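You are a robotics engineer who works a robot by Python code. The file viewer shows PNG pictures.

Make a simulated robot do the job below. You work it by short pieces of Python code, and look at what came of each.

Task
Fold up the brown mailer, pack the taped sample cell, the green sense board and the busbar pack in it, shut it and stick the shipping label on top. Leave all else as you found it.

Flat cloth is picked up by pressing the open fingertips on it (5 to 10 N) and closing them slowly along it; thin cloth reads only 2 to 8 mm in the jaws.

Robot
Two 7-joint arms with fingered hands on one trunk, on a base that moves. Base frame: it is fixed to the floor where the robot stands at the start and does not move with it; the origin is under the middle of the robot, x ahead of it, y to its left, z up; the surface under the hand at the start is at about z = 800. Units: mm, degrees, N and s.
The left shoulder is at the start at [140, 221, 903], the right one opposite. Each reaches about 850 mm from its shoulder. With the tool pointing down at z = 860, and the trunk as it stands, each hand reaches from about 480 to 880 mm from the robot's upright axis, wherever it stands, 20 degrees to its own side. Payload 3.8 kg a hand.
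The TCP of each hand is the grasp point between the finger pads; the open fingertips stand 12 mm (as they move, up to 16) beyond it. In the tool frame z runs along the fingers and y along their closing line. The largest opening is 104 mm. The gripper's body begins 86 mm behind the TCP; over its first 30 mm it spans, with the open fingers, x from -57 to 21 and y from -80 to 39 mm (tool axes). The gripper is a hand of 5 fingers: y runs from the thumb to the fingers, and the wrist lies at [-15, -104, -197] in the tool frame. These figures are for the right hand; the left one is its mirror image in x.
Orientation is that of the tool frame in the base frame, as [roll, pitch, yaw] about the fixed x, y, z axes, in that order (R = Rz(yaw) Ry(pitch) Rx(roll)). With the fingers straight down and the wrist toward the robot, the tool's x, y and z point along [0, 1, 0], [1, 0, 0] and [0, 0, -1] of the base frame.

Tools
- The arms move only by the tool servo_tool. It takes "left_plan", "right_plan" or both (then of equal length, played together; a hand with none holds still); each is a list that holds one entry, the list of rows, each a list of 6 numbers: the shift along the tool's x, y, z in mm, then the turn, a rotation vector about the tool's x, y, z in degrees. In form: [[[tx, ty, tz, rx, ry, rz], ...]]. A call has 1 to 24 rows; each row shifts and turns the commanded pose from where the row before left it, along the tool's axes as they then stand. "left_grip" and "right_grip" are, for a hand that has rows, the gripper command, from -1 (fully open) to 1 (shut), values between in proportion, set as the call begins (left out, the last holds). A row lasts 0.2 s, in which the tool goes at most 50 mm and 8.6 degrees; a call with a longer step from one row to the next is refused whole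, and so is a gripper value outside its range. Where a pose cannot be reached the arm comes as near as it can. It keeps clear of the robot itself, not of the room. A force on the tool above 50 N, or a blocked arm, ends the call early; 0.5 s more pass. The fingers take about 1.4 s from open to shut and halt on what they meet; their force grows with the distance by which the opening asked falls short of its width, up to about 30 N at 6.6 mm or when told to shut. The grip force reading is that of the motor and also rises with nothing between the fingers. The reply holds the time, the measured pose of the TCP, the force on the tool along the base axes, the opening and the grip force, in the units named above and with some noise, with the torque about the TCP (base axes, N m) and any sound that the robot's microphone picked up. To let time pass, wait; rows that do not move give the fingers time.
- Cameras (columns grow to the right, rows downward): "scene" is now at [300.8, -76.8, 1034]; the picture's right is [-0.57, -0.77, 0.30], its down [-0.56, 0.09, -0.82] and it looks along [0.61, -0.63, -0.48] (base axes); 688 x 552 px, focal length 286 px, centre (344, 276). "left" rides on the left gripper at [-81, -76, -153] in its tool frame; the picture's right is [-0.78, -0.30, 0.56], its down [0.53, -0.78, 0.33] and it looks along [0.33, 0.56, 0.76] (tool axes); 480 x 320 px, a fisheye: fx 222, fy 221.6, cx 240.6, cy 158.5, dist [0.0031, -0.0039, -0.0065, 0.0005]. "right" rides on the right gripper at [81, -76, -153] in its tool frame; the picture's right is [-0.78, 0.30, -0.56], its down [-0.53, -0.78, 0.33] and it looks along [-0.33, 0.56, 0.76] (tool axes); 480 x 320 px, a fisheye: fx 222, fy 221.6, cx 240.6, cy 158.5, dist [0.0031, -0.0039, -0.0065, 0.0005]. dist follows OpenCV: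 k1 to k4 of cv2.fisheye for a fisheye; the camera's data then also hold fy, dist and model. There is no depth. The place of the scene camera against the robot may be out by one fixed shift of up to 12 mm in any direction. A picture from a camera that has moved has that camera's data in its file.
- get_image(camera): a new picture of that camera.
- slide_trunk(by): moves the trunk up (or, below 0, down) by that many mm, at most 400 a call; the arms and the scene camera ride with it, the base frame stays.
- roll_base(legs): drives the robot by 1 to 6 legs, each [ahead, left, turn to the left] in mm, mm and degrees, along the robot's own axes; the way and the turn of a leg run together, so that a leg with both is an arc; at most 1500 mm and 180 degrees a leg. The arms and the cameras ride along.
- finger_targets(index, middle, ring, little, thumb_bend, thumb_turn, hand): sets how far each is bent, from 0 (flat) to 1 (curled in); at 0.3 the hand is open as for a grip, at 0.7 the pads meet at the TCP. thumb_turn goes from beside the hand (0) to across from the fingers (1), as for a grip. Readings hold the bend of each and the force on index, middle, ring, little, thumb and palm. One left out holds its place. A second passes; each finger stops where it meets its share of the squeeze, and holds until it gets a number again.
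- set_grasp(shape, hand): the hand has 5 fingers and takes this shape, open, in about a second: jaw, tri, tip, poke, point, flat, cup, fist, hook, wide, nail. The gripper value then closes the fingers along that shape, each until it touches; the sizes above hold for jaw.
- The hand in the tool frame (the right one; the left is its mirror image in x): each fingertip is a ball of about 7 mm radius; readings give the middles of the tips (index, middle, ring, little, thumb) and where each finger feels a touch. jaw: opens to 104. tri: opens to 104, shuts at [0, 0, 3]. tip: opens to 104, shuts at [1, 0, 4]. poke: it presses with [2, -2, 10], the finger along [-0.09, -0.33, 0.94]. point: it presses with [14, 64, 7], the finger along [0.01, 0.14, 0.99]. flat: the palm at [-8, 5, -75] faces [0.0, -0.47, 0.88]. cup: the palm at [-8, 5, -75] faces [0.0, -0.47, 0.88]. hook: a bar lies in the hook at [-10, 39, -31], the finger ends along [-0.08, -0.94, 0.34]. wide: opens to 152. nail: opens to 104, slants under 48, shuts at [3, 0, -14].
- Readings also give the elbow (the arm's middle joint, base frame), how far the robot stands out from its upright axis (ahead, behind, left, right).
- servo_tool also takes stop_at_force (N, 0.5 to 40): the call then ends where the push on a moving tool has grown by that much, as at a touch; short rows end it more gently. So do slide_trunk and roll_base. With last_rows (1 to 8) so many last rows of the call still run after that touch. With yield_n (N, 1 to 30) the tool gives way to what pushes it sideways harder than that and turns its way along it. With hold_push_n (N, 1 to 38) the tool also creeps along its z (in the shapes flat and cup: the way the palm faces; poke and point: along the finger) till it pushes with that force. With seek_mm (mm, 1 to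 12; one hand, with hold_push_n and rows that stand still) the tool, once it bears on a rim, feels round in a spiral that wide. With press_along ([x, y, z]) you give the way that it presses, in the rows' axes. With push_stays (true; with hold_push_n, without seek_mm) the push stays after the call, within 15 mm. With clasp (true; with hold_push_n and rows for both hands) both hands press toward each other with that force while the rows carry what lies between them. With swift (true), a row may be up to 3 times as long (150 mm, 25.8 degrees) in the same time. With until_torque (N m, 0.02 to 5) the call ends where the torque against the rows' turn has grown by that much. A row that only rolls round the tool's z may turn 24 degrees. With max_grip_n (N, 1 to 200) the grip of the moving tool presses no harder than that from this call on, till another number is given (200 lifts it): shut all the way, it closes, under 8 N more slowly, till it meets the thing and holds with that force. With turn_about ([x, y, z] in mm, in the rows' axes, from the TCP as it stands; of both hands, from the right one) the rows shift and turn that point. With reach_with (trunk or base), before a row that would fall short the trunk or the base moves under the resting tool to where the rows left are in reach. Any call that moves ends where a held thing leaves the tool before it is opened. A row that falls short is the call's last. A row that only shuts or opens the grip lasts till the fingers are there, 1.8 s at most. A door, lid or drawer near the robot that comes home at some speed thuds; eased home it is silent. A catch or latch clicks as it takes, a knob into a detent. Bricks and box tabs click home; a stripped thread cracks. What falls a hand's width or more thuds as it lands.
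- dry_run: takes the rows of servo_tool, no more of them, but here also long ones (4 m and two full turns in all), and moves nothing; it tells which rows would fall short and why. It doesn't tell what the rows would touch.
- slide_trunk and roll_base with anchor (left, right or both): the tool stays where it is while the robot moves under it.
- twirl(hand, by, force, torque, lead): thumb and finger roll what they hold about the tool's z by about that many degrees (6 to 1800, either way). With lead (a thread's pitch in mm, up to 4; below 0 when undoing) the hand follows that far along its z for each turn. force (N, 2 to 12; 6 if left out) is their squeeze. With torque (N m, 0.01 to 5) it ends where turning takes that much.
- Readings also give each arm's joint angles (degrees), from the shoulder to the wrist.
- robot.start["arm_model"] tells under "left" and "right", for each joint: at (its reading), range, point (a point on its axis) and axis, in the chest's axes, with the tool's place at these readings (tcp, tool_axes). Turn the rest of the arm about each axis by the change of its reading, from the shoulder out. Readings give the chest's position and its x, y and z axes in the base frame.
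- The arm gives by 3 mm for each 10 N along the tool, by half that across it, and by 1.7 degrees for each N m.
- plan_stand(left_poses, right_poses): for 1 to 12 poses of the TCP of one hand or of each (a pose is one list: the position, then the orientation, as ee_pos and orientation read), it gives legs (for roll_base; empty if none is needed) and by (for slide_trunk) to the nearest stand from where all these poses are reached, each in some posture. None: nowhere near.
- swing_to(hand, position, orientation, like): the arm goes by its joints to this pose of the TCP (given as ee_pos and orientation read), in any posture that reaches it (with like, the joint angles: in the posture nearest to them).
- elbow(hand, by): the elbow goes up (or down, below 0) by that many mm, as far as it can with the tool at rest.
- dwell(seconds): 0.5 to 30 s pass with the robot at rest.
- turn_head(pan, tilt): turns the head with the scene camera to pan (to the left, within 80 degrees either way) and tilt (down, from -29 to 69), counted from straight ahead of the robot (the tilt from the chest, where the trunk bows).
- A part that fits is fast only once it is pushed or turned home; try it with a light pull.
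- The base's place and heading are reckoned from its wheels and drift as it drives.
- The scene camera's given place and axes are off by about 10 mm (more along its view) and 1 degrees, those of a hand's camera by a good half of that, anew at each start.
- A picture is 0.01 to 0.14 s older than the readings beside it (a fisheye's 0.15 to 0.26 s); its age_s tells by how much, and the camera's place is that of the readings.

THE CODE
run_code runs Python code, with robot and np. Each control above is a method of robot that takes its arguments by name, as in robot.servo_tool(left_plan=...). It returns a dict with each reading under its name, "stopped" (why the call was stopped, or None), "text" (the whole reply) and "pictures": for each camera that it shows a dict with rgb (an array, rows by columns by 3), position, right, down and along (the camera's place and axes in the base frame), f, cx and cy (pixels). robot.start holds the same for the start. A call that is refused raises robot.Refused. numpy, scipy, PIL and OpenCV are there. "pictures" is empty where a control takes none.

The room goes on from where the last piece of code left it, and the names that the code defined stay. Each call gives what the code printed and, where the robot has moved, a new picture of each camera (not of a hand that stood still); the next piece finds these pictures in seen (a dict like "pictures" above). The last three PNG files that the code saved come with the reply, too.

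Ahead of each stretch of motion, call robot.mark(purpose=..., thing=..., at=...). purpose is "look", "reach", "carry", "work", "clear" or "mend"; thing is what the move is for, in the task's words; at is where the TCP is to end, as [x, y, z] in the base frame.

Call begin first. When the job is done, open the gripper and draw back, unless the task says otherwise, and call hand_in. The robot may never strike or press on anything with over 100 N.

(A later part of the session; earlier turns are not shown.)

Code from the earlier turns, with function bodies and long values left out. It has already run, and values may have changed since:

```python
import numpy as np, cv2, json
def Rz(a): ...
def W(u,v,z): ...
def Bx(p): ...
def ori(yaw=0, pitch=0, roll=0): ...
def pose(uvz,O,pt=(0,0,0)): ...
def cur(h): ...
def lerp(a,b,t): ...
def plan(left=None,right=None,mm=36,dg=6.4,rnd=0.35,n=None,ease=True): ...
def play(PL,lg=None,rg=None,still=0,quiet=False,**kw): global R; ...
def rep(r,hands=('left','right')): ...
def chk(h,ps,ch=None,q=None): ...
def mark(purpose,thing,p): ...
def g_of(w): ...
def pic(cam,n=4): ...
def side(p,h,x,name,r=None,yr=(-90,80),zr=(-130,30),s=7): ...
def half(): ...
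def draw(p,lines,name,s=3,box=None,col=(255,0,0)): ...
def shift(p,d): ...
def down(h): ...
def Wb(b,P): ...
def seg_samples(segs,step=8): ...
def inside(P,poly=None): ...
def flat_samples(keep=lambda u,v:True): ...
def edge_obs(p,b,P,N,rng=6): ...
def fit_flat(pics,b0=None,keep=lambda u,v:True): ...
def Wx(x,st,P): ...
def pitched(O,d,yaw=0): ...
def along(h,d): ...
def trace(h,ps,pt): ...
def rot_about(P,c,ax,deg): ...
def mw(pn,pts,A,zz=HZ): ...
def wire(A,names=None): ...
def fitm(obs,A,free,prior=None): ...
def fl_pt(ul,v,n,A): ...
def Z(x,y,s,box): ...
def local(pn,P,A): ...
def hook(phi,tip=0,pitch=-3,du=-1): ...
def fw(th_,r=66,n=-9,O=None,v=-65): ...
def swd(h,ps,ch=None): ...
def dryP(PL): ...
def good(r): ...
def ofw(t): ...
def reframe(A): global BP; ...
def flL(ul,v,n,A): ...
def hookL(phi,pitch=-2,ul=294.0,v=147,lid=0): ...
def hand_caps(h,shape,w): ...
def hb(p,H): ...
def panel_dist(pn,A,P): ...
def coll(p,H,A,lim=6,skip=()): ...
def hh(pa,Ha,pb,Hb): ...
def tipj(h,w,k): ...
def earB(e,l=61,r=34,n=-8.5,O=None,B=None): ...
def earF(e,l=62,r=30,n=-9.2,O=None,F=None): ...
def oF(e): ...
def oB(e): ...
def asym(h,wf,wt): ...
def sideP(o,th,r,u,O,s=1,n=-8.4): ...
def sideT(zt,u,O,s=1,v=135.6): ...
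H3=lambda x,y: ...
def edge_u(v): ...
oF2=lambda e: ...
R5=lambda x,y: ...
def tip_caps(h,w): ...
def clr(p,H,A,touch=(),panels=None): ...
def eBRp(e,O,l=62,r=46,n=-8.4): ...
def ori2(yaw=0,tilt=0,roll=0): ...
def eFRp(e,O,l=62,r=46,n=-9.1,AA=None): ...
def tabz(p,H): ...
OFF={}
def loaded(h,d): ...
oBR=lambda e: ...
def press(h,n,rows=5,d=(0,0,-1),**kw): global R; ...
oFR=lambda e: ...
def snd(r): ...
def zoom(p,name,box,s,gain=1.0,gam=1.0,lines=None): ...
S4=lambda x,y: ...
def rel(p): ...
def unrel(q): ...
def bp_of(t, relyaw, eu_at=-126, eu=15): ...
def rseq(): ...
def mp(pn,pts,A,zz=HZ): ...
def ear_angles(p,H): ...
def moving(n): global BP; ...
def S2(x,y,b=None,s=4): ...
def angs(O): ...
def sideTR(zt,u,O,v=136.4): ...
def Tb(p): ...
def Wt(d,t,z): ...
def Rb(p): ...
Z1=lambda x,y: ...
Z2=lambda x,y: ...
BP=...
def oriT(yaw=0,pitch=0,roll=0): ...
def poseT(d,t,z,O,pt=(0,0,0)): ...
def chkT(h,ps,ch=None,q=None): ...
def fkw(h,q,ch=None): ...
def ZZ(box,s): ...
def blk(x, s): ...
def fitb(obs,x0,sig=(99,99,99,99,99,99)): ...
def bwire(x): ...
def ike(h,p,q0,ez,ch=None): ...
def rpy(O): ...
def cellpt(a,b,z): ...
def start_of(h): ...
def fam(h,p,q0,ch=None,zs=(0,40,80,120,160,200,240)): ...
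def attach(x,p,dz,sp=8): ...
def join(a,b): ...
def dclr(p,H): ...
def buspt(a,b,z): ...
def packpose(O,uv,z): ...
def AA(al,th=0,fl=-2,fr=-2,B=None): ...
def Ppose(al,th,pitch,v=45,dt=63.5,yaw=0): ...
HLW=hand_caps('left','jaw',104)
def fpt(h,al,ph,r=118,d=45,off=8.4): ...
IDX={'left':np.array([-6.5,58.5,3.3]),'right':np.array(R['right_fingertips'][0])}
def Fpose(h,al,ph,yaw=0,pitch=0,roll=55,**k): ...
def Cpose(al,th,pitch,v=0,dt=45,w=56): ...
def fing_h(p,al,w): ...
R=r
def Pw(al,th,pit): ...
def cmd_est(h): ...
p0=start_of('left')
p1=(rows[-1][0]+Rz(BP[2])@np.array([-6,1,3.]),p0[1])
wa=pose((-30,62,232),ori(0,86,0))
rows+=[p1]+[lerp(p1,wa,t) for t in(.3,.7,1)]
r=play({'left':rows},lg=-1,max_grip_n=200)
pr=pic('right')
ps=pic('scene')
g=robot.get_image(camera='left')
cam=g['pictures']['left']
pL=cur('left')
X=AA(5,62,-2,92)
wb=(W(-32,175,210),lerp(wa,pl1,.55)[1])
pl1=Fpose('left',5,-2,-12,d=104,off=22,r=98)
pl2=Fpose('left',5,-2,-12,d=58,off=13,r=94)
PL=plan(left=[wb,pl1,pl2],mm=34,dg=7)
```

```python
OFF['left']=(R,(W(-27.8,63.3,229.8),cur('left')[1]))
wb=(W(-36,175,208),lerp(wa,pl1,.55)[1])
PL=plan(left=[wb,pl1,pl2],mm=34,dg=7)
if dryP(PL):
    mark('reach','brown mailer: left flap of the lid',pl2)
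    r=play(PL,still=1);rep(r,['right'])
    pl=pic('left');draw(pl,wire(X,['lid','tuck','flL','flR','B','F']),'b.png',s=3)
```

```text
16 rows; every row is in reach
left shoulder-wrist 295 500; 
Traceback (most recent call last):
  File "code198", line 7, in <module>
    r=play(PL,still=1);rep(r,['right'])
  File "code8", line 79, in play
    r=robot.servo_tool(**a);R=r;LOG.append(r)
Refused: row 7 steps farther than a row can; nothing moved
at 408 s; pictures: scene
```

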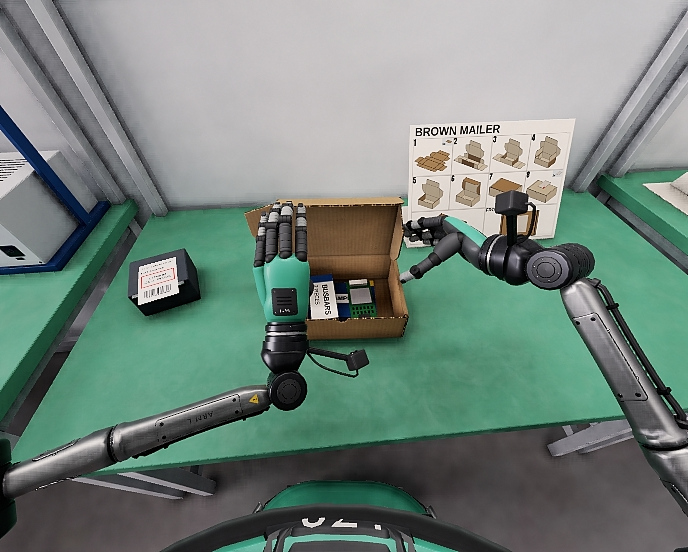

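```python
PL=plan(left=[wb,pl1,pl2],mm=34,dg=6.4)
r=play(PL,still=1);rep(r,['right'])
pl=pic('left',2);draw(pl,wire(X,['lid','tuck','flL','flR','B','F']),'b.png',s=3)
```

```text
left err [2.8 0.3]; 
t 414.4 stopped: None
left uvz [ 40.9 193.  168.8] F [ 0.1 -1.2 -0.7] T [-0.01, 0.01, -0.03] w 97.3 ff [0.0, 0.1, 0.0, 0.0, 0.1, 0.0] q [78, 66, -98, 87, -21, 32, 159] elb [-317.  479.  393.]
   index [ 95.5 175.5 172.5] mid [ 98.9 183.4 157.7] thumb [-18.  205.3 167.6]
  * right_touch [[9.1, 60.8, 6.0], None, None, None, None]
  * left joints allow a turn about the tool's z of [80.0, -10.0]
  * stops so far 1, the hardest at 56 N

t 414.4 stopped: None
right uvz [ -18.8 -114.4  189.1] F [-0.3 -2.2 -0.1] T [0.03, 0.0, -0.16] w 110.7 ff [2.1, 0.1, 0.0, 0.1, 0.1, 0.1] q [5, 29, -8, 120, 51, -54, 48] elb [-449. -355.  178.]
   index [  42.4 -121.3  193.1] mid [  41.8 -130.6  179.3] thumb [ -80.1 -102.5  189.5]
  * right_touch [[9.1, 60.8, 6.0], None, None, None, None]
  * left joints allow a turn about the tool's z of [80.0, -10.0]
  * stops so far 1, the hardest at 56 N
at 415 s; pictures: scene, left, b.png
```

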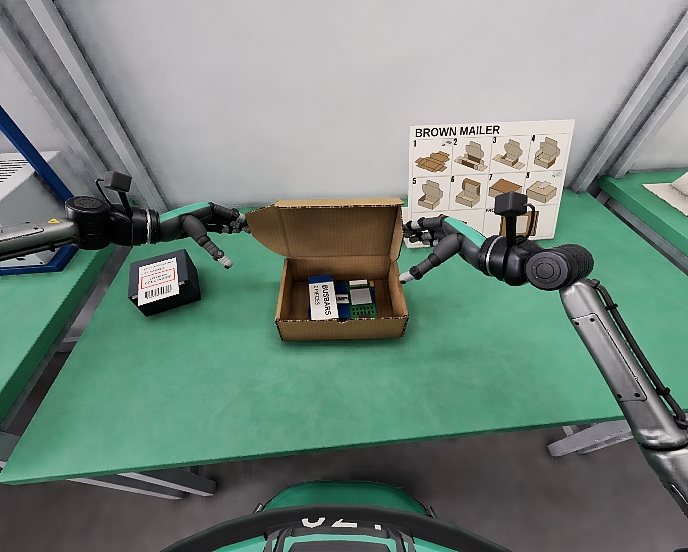

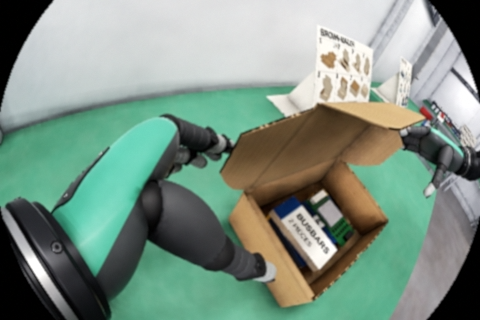

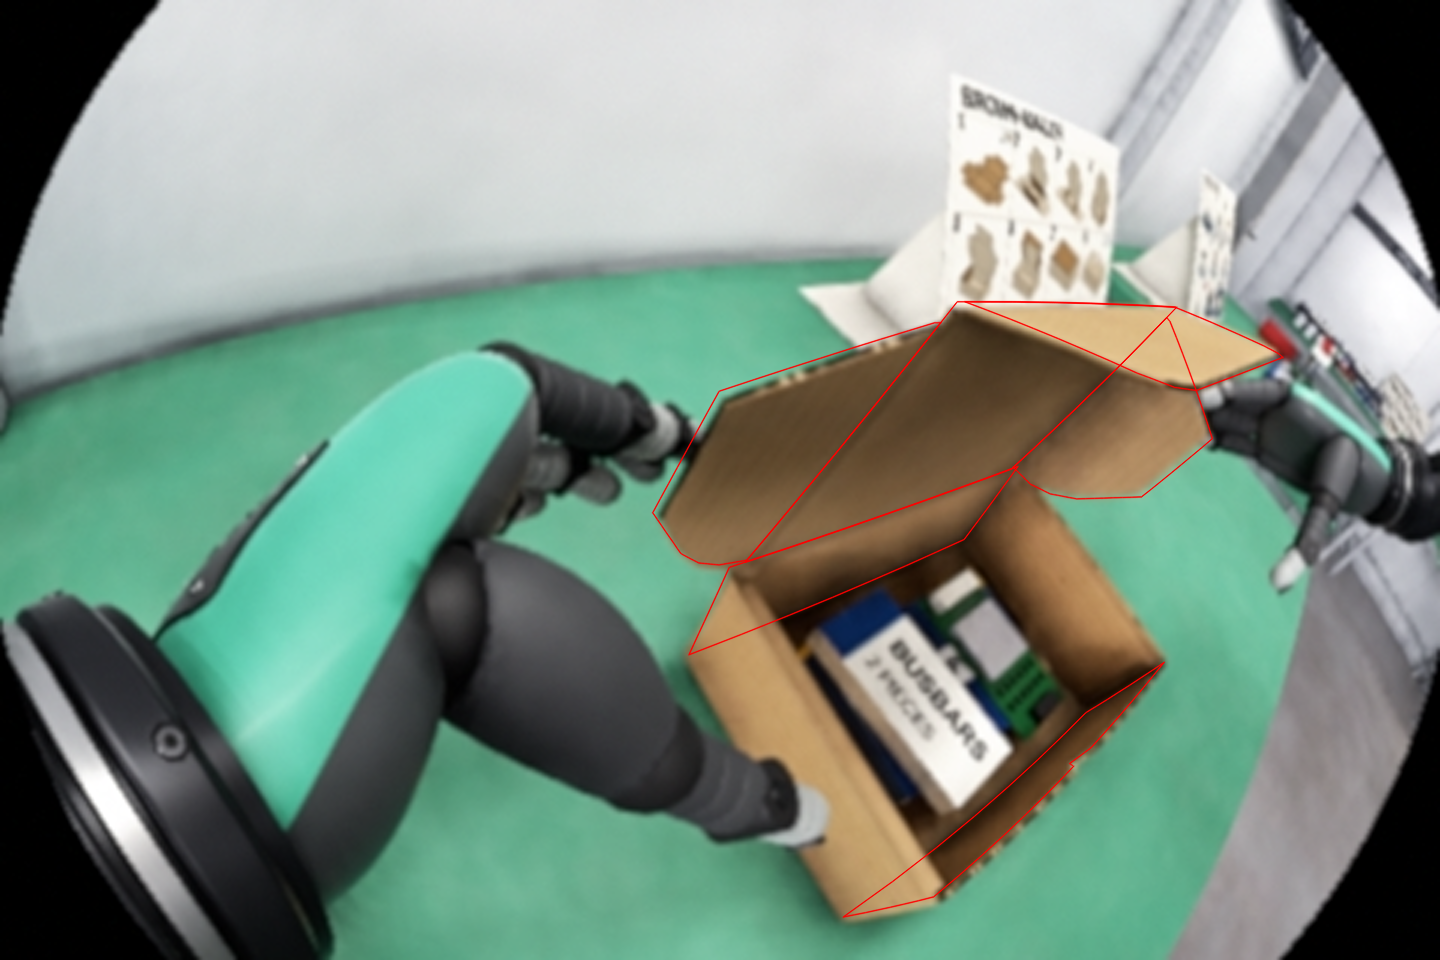

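```python
IDX['left']=np.array(R['left_fingertips'][0]);print(IDX['left'],R['right_fingertips'][0])
seqL=[(-2,57,94,-12),(20,55,96,-7),(45,51,102,-2),(70,46,110,3),(97,41,117,8)]
wl=[Fpose('left',5,f,y,d=d,r=r_,off=7.4) for f,d,r_,y in seqL]
w2=[Fpose('left',a,97,8,d=41,r=117,off=7.4) for a in(20,35,48)]
q=chk('left',wl+w2)
q=chk('left',[Cpose(48,62,14),Cpose(50,105,12),Cpose(69,105,31)],q=q)
PL=plan(left=wl+w2,mm=14,dg=5);print(dryP(PL))
```

```text
[-6.4 57.   2.6] [5.5, 61.5, 1.4]
left err 0.0 [ 79.  67. -99.  89. -22.  32. 159.] elb [-318.  479.  396.] wr [-31. 377. 271.]
left err 0.0 [  80.   73. -101.   99.  -25.   22.  163.] elb [-342.  492.  403.] wr [-69. 364. 271.]
left err 0.0 [  89.   76. -112.  110.  -28.   10.  170.] elb [-355.  499.  417.] wr [-105.  338.  275.]
left err 0.0 [ 107.   74. -133.  118.  -22.   -3.  170.] elb [-347.  497.  440.] wr [-131.  305.  282.]
left err 0.0 [ 112.   69. -138.  123.  -15.  -15.  168.] elb [-330.  488.  453.] wr [-146.  269.  289.]
left err 0.0 [ 108.   73. -137.  126.  -20.  -17.  168.] elb [-344.  495.  440.] wr [-174.  269.  272.]
left err 0.0 [  97.   75. -132.  128.  -27.  -19.  170.] elb [-355.  499.  422.] wr [-196.  269.  248.]
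left err 0.0 [  80.   76. -118.  127.  -33.  -20.  170.] elb [-363.  501.  400.] wr [-209.  269.  224.]
left err 0.0 [ 105.   26. -114.  122.   37.  -81.  111.] elb [-188.  321.  479.] wr [-191.   15.  358.]
left err 0.0 [ 101.   25. -116.  117.   35.  -77.  110.] elb [-184.  316.  461.] wr [-170.   15.  327.]
left err 0.0 [  93.   17. -128.  118.    8.  -93.  127.] elb [-174.  280.  415.] wr [-237.   15.  229.]
15 rows; every row is in reach
left shoulder-wrist 329 480; 
True
at 417 s; pictures: scene
```

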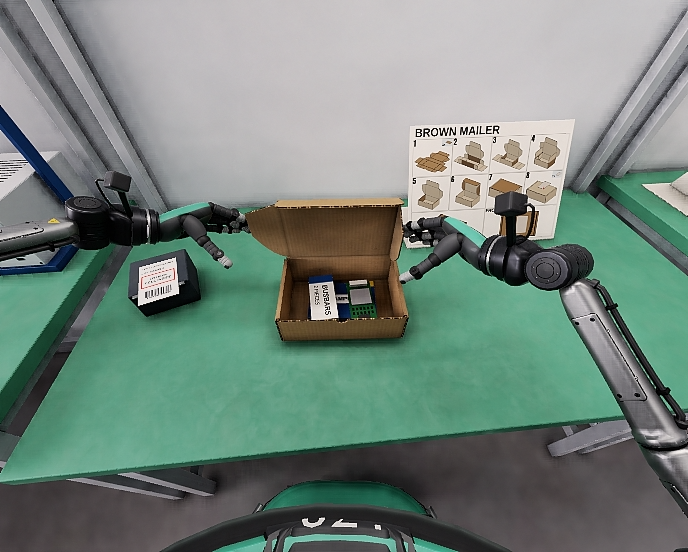

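```python
OFF['right']=(R,cmd_est('right'))
pR=start_of('right');pR2=(pR[0]+Rz(BP[2])@np.array([0,3.5,0]),pR[1])
PL=plan(left=wl,right=[pR2],mm=11,dg=4,rnd=.3)
mark('work','brown mailer: fold the left flap of the lid',wl[-1])
r=play(PL,still=2)
X=AA(5,62,95,95)
pl=pic('left',2);pr=pic('right',2);ps=pic('scene',2)
draw(pl,wire(X,['lid','tuck','flL','flR','B','F']),'a.png',s=3);draw(pr,wire(X,['lid','tuck','flL','flR','B','F']),'b.png',s=3);draw(ps,wire(X),'c.png',s=4,box=(220,150,500,360))
```

```text
left err [2.2 0.2]; right err [0.4 0.2]; 
t 419.7 stopped: None
left uvz [-17.3 116.1 188.5] F [ 1.3  1.3 -0.2] T [0.03, -0.05, -0.07] w 95.1 ff [0.0, 0.5, 0.0, 2.2, 0.0, 0.0] q [112, 69, -138, 123, -13, -15, 166] elb [-329.  490.  455.]
   index [ 40.6 120.  191.7] mid [ 40.3 127.9 176.7] thumb [-76.8 107.4 187.3]
right uvz [ -18.9 -110.6  188.8] F [-0.3  0.4  0.6] T [-0.02, -0.02, 0.01] w 114.2 ff [0.0, 0.0, 0.1, 0.1, 0.0, 0.1] q [5, 29, -8, 120, 50, -54, 48] elb [-451. -353.  179.]
   index [  45.7 -119.5  196.7] mid [  41.8 -126.5  179.1] thumb [-80.2 -99.1 189.2]
  * left_mean force [2.3, 2.64, 0.28]
  * left_touch [None, [12.3, 52.9, 5.4], None, [45.2, 29.6, -47.9], None]
  * right_mean force [0.04, -0.89, 0.27]
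  * left joints allow a turn about the tool's z of [10.0, -170.0]
  * right joints allow a turn about the tool's z of [130.0, -200.0]
  * stops so far 1, the hardest at 56 N
at 420 s; pictures: scene, right, left, a.png, b.png, c.png
```

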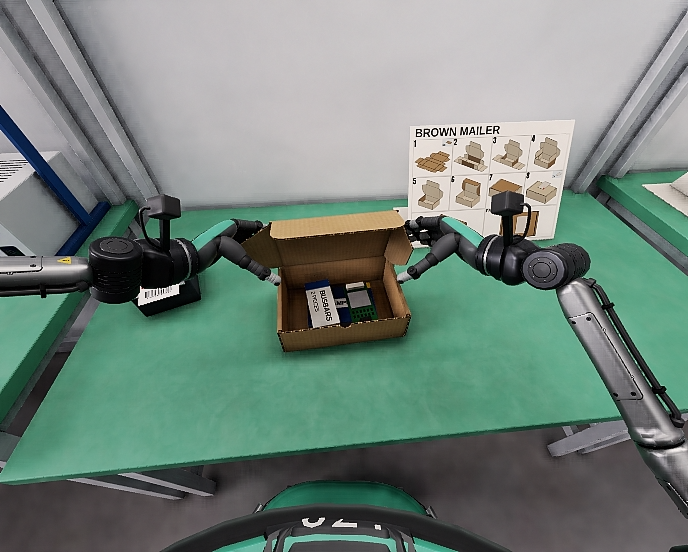

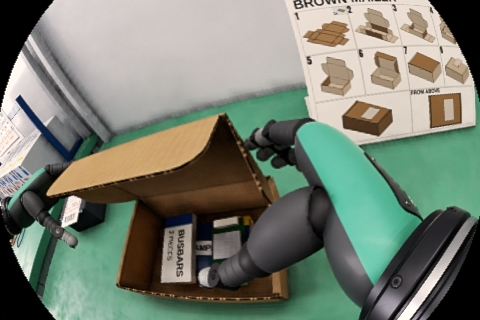

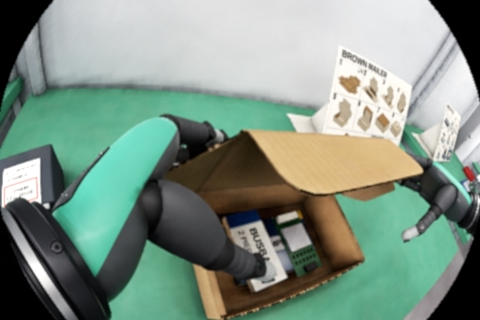

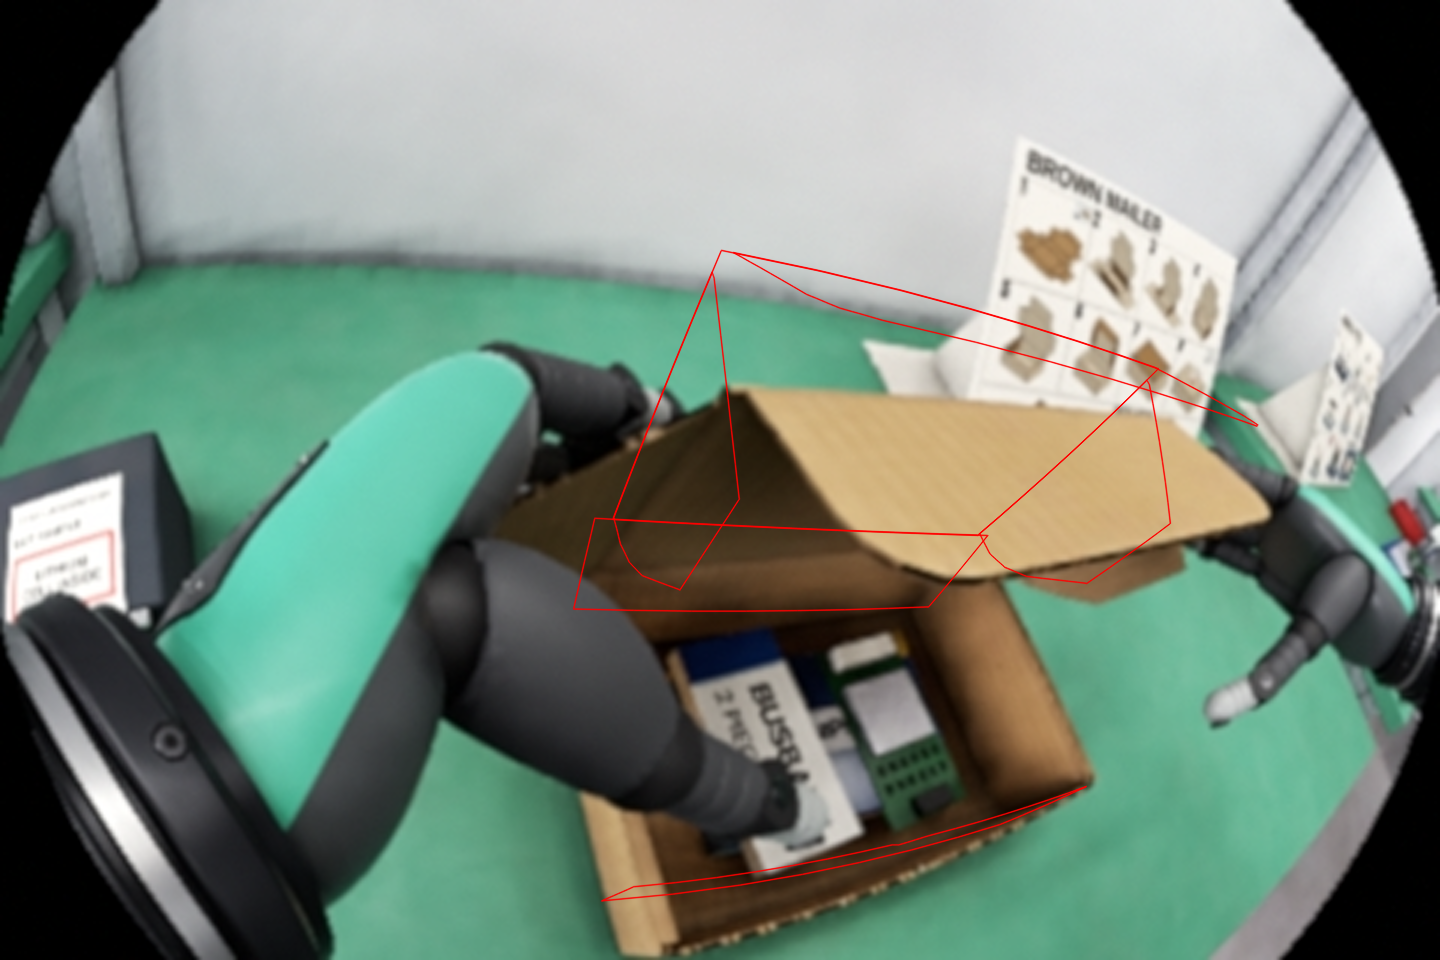

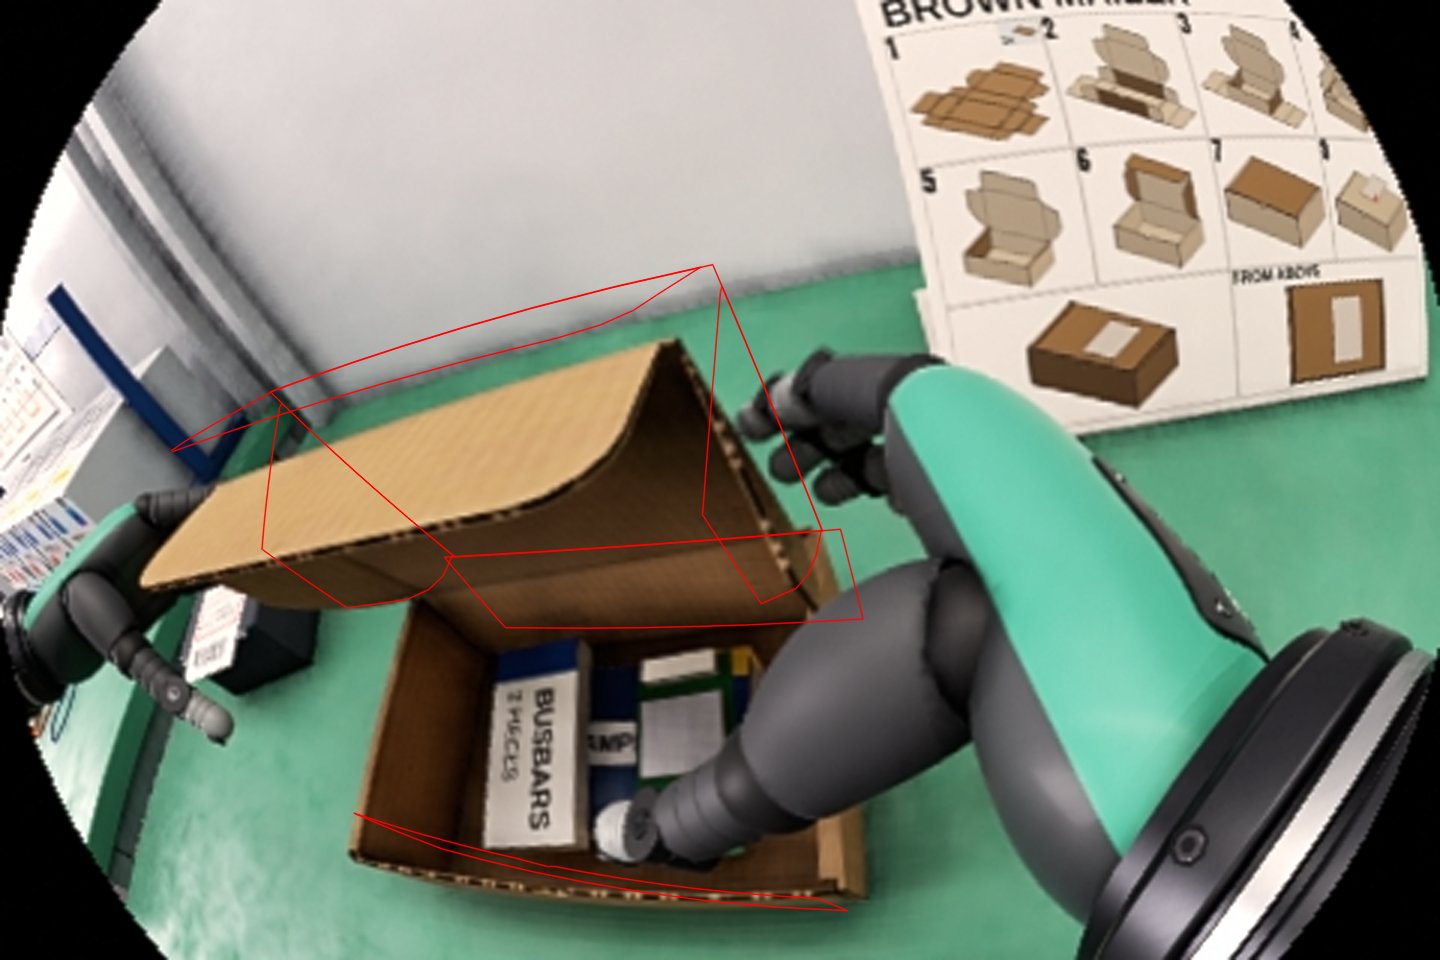

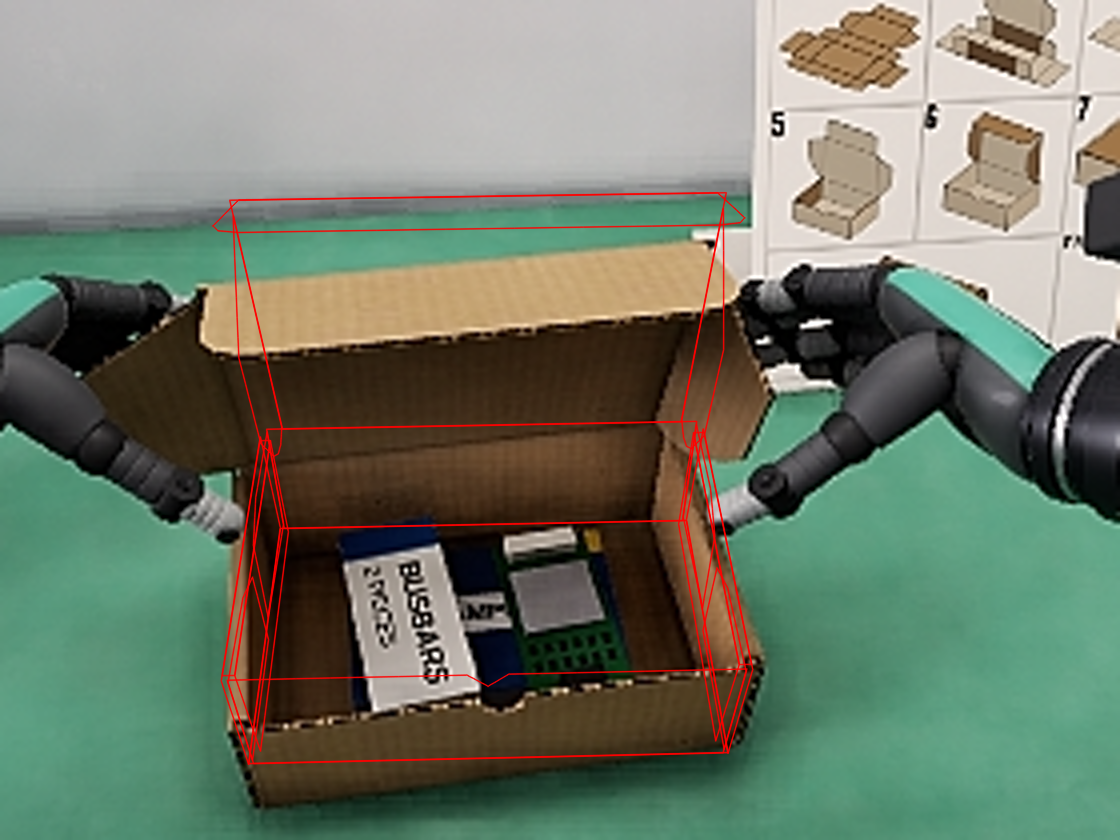

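```python
zoom(ps,'a.png',(230,200,430,360),7,gain=1.15)
zoom(pr,'b.png',(30,100,310,310),5,gain=1.3)
zoom(pl,'c.png',(150,110,440,320),5,gain=1.3)
print(Rz(BP[2]).T@np.array(R['left_mean force']))
```

```text
[1.71 3.06 0.28]
at 420 s; pictures: a.png, b.png, c.png
```

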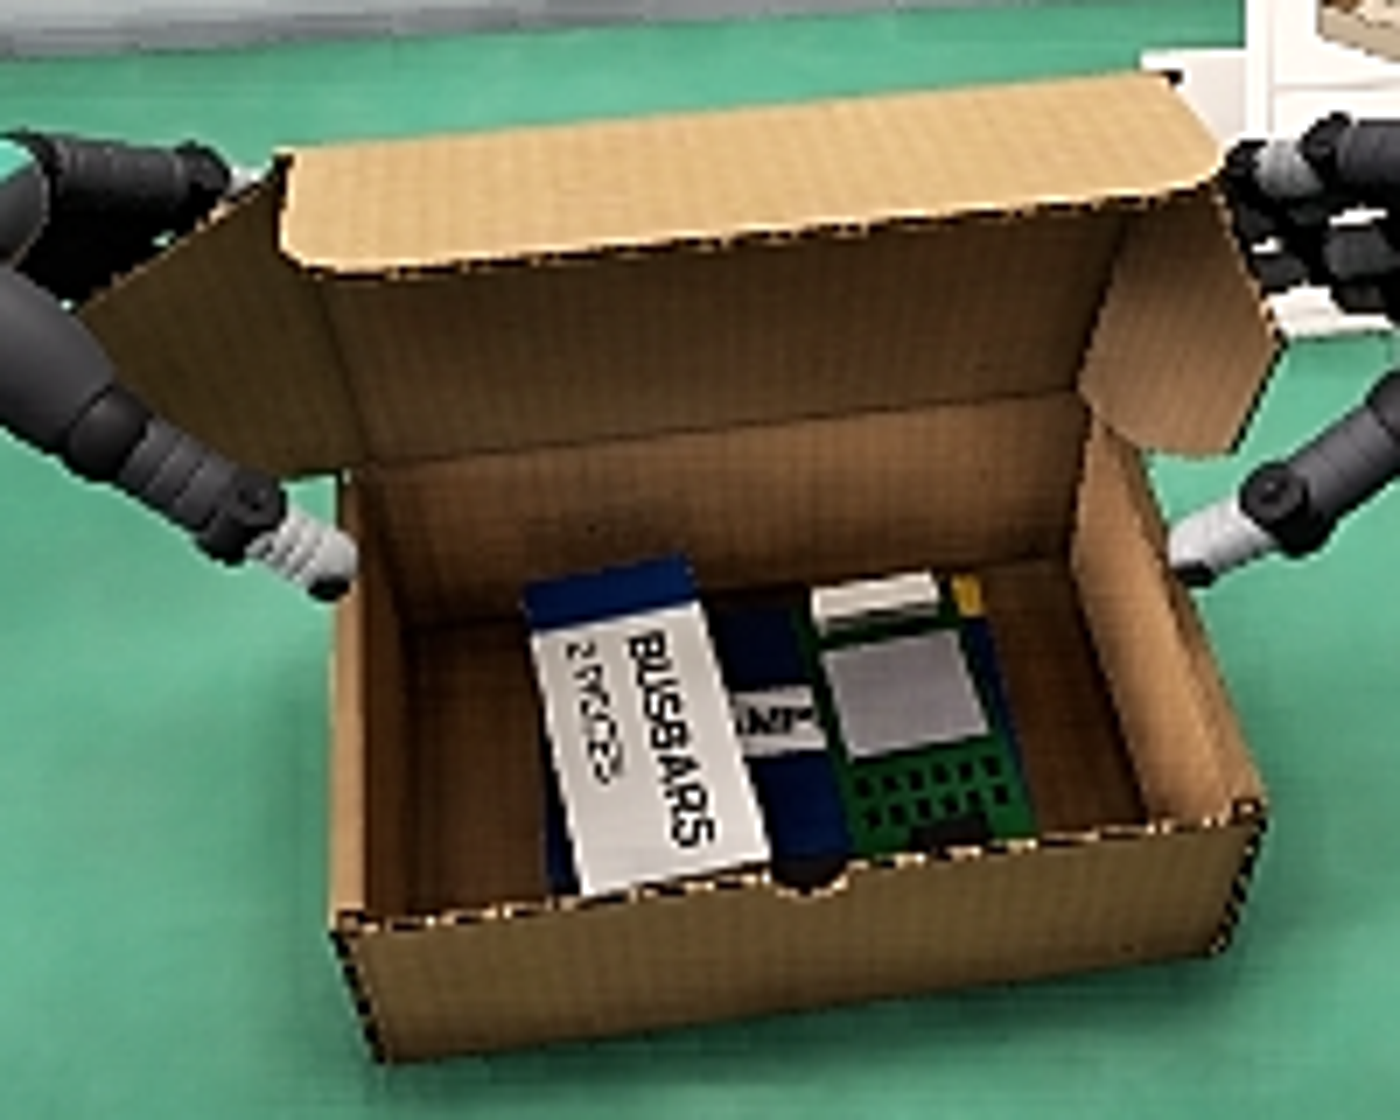

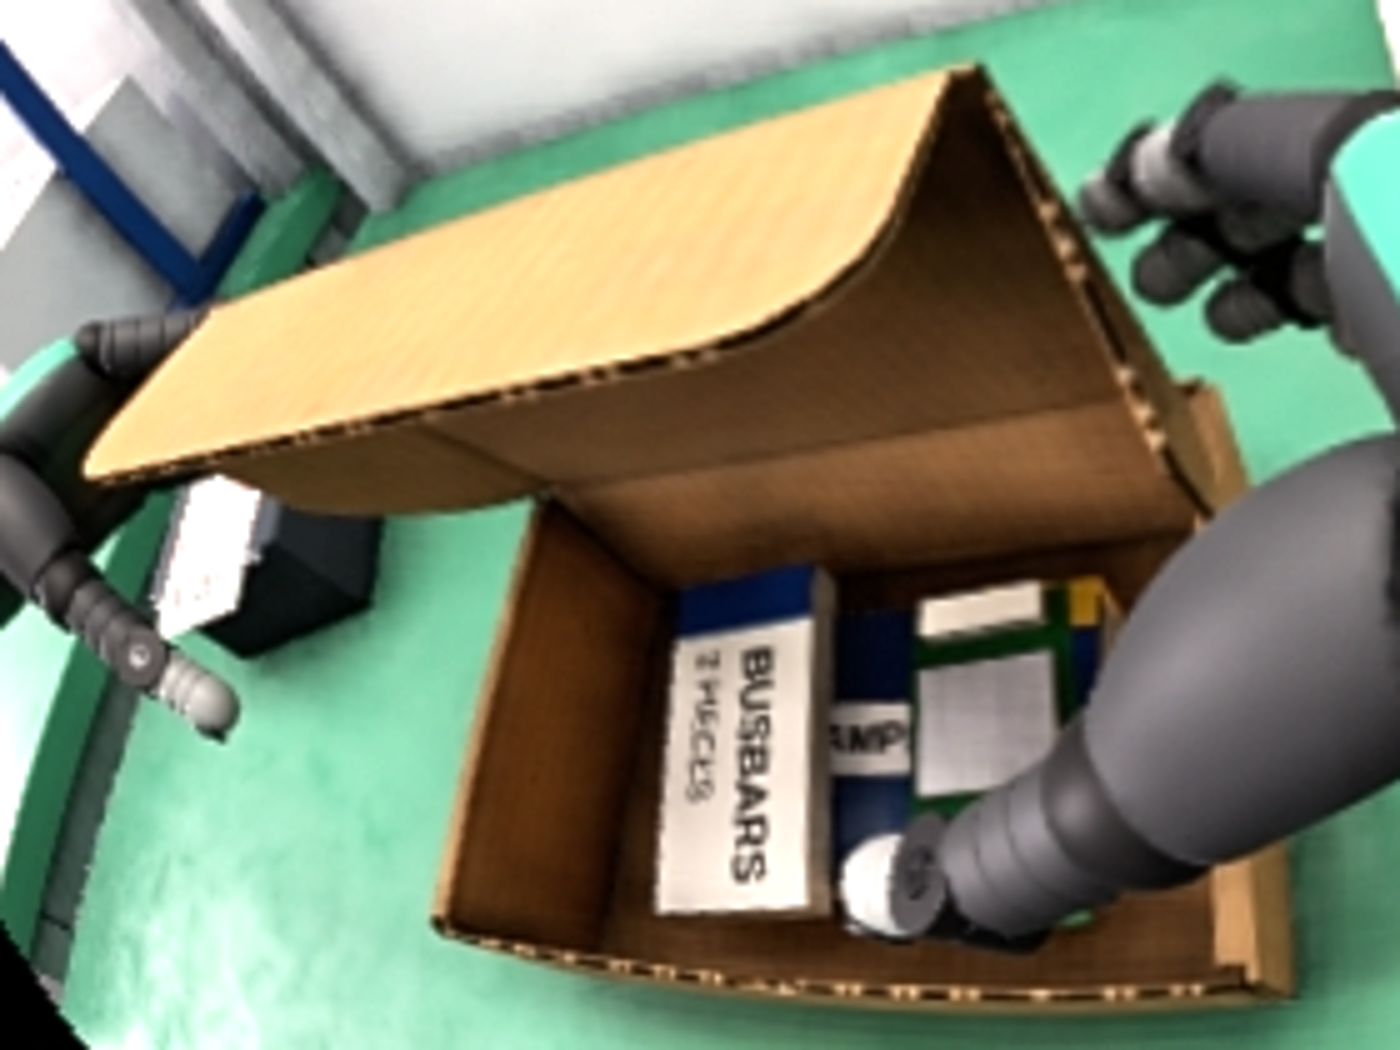

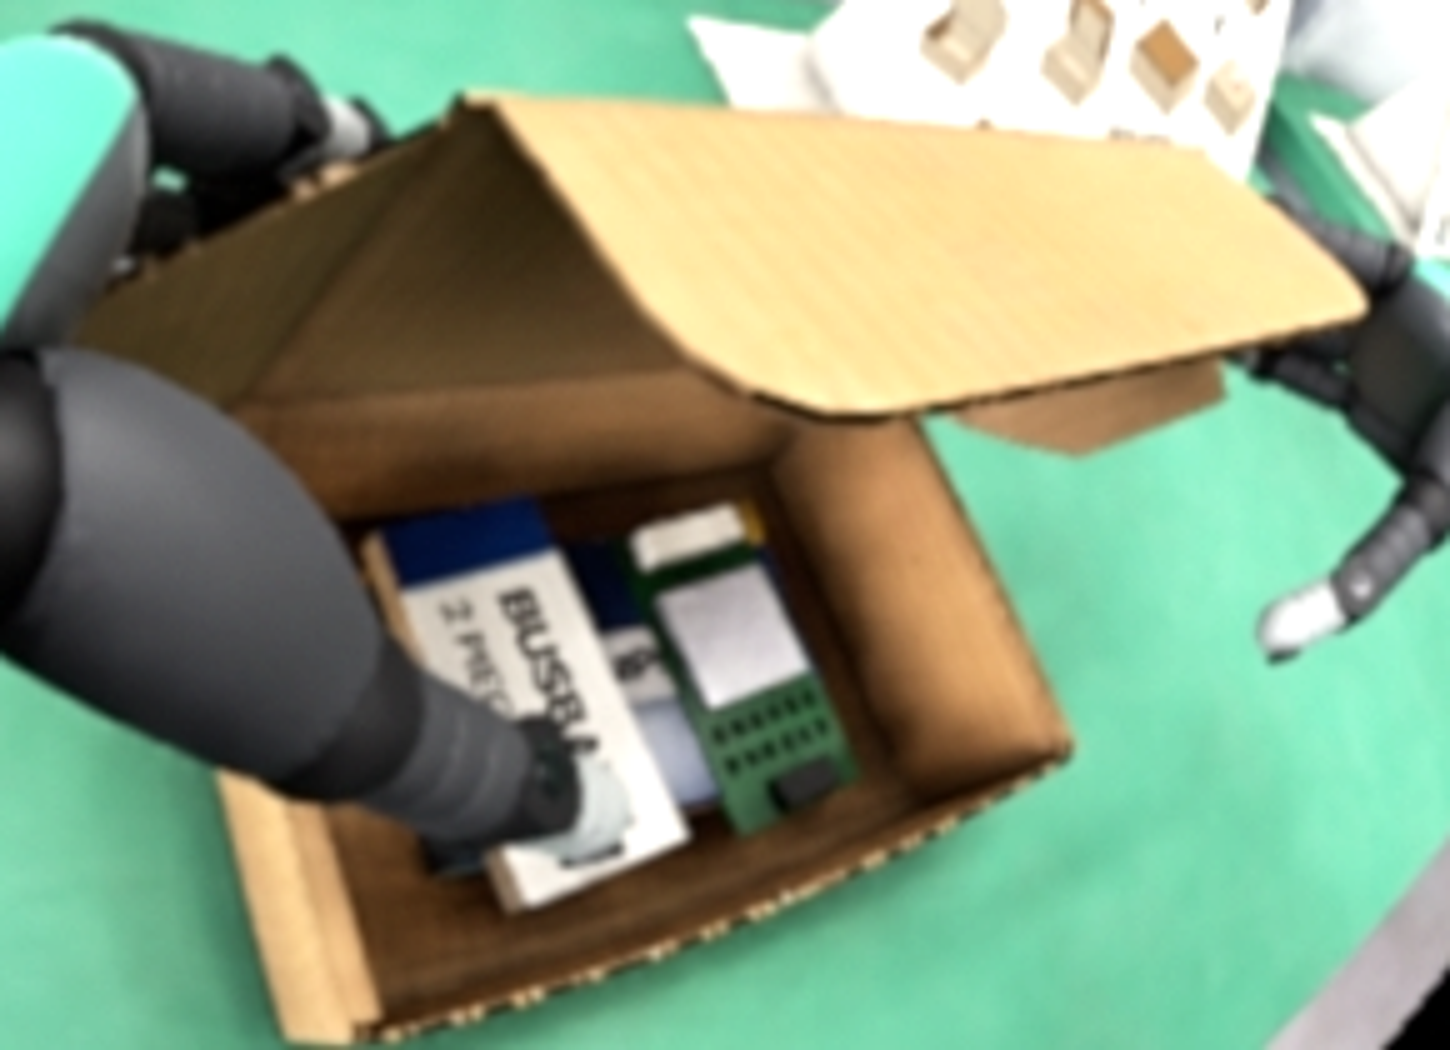

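```python
def Z_(b,s): return lambda x,y:np.array([b[0]+(x+.5)/s-.5,b[1]+(y+.5)/s-.5])
zs=Z_((230,200),7);zr=Z_((30,100),5);zl=Z_((150,110),5)
obs=[(ps,'F',(-160,124),zs(350,928)),(ps,'F',(-160,-124),zs(1250,812)),(ps,'F',(-81.5,124),zs(392,1060)),(ps,'F',(-81.5,-124),zs(1215,953)),
(ps,'lid',(322,115),zs(278,157)),(ps,'lid',(322,-115),zs(1180,73)),(ps,'flR',(290,-185),zs(1282,340)),(ps,'flR',(230,-185),zs(1230,452)),
(ps,'lid',(160,115),zs(378,466)),(ps,'lid',(160,-115),zs(1085,390)),(ps,'flL',(290,185),zs(72,312)),(ps,'tuck',(394,0),zs(745,240)),
(pr,'lid',(322,-115),zr(976,64)),(pr,'lid',(322,115),zr(208,308)),(pr,'flR',(290,-185),zr(1160,445)),(pr,'F',(-160,124),zr(438,922)),(pr,'F',(-160,-124),zr(1268,995)),(pr,'lid',(160,115),zr(560,486)),
(pl,'lid',(322,115),zl(462,97)),(pl,'lid',(322,-115),zl(1198,150)),(pl,'F',(-160,-124),zl(1068,750)),(pl,'flR',(230,-185),zl(1080,455)),(pl,'flR',(290,-185),zl(1224,397))]
X=fitm(obs,AA(18,62,5,55),['du','dv','yaw','B','lid','flL','flR','tuck'])
print('alpha',X['B']+X['lid']-90)
draw(pl,wire(X,['lid','tuck','flL','flR','B','F']),'a.png',s=3);draw(pr,wire(X,['lid','tuck','flL','flR','B','F']),'b.png',s=3);draw(ps,wire(X),'c.png',s=4,box=(220,150,500,360))
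```

```text
{'du': -12.4, 'dv': 2.1, 'yaw': 6.8, 'B': 84.2, 'lid': 21.1, 'flL': 17.8, 'flR': 75.0, 'tuck': 63.2} res [-0.6, -0.4, 1.3, -0.2, -0.0, 0.9, 0.1, 0.7, 0.1, -1.7, 0.3, -1.1, 0.1, 0.9, -0.0, 0.8, -0.0, -0.9, -0.6, -0.4, -4.7, 0.4, 4.6, -0.0, 0.4, -0.5, -0.5, 0.9, 1.4, 6.7, -0.6, 2.5, -4.9, -1.9, 0.2, 0.4, -0.4, -2.9, 1.3, -1.9, 0.3, -0.4, -0.8, -0.0, -0.2, 0.1]
alpha 15.323953518279751
at 420 s; pictures: a.png, b.png, c.png
```

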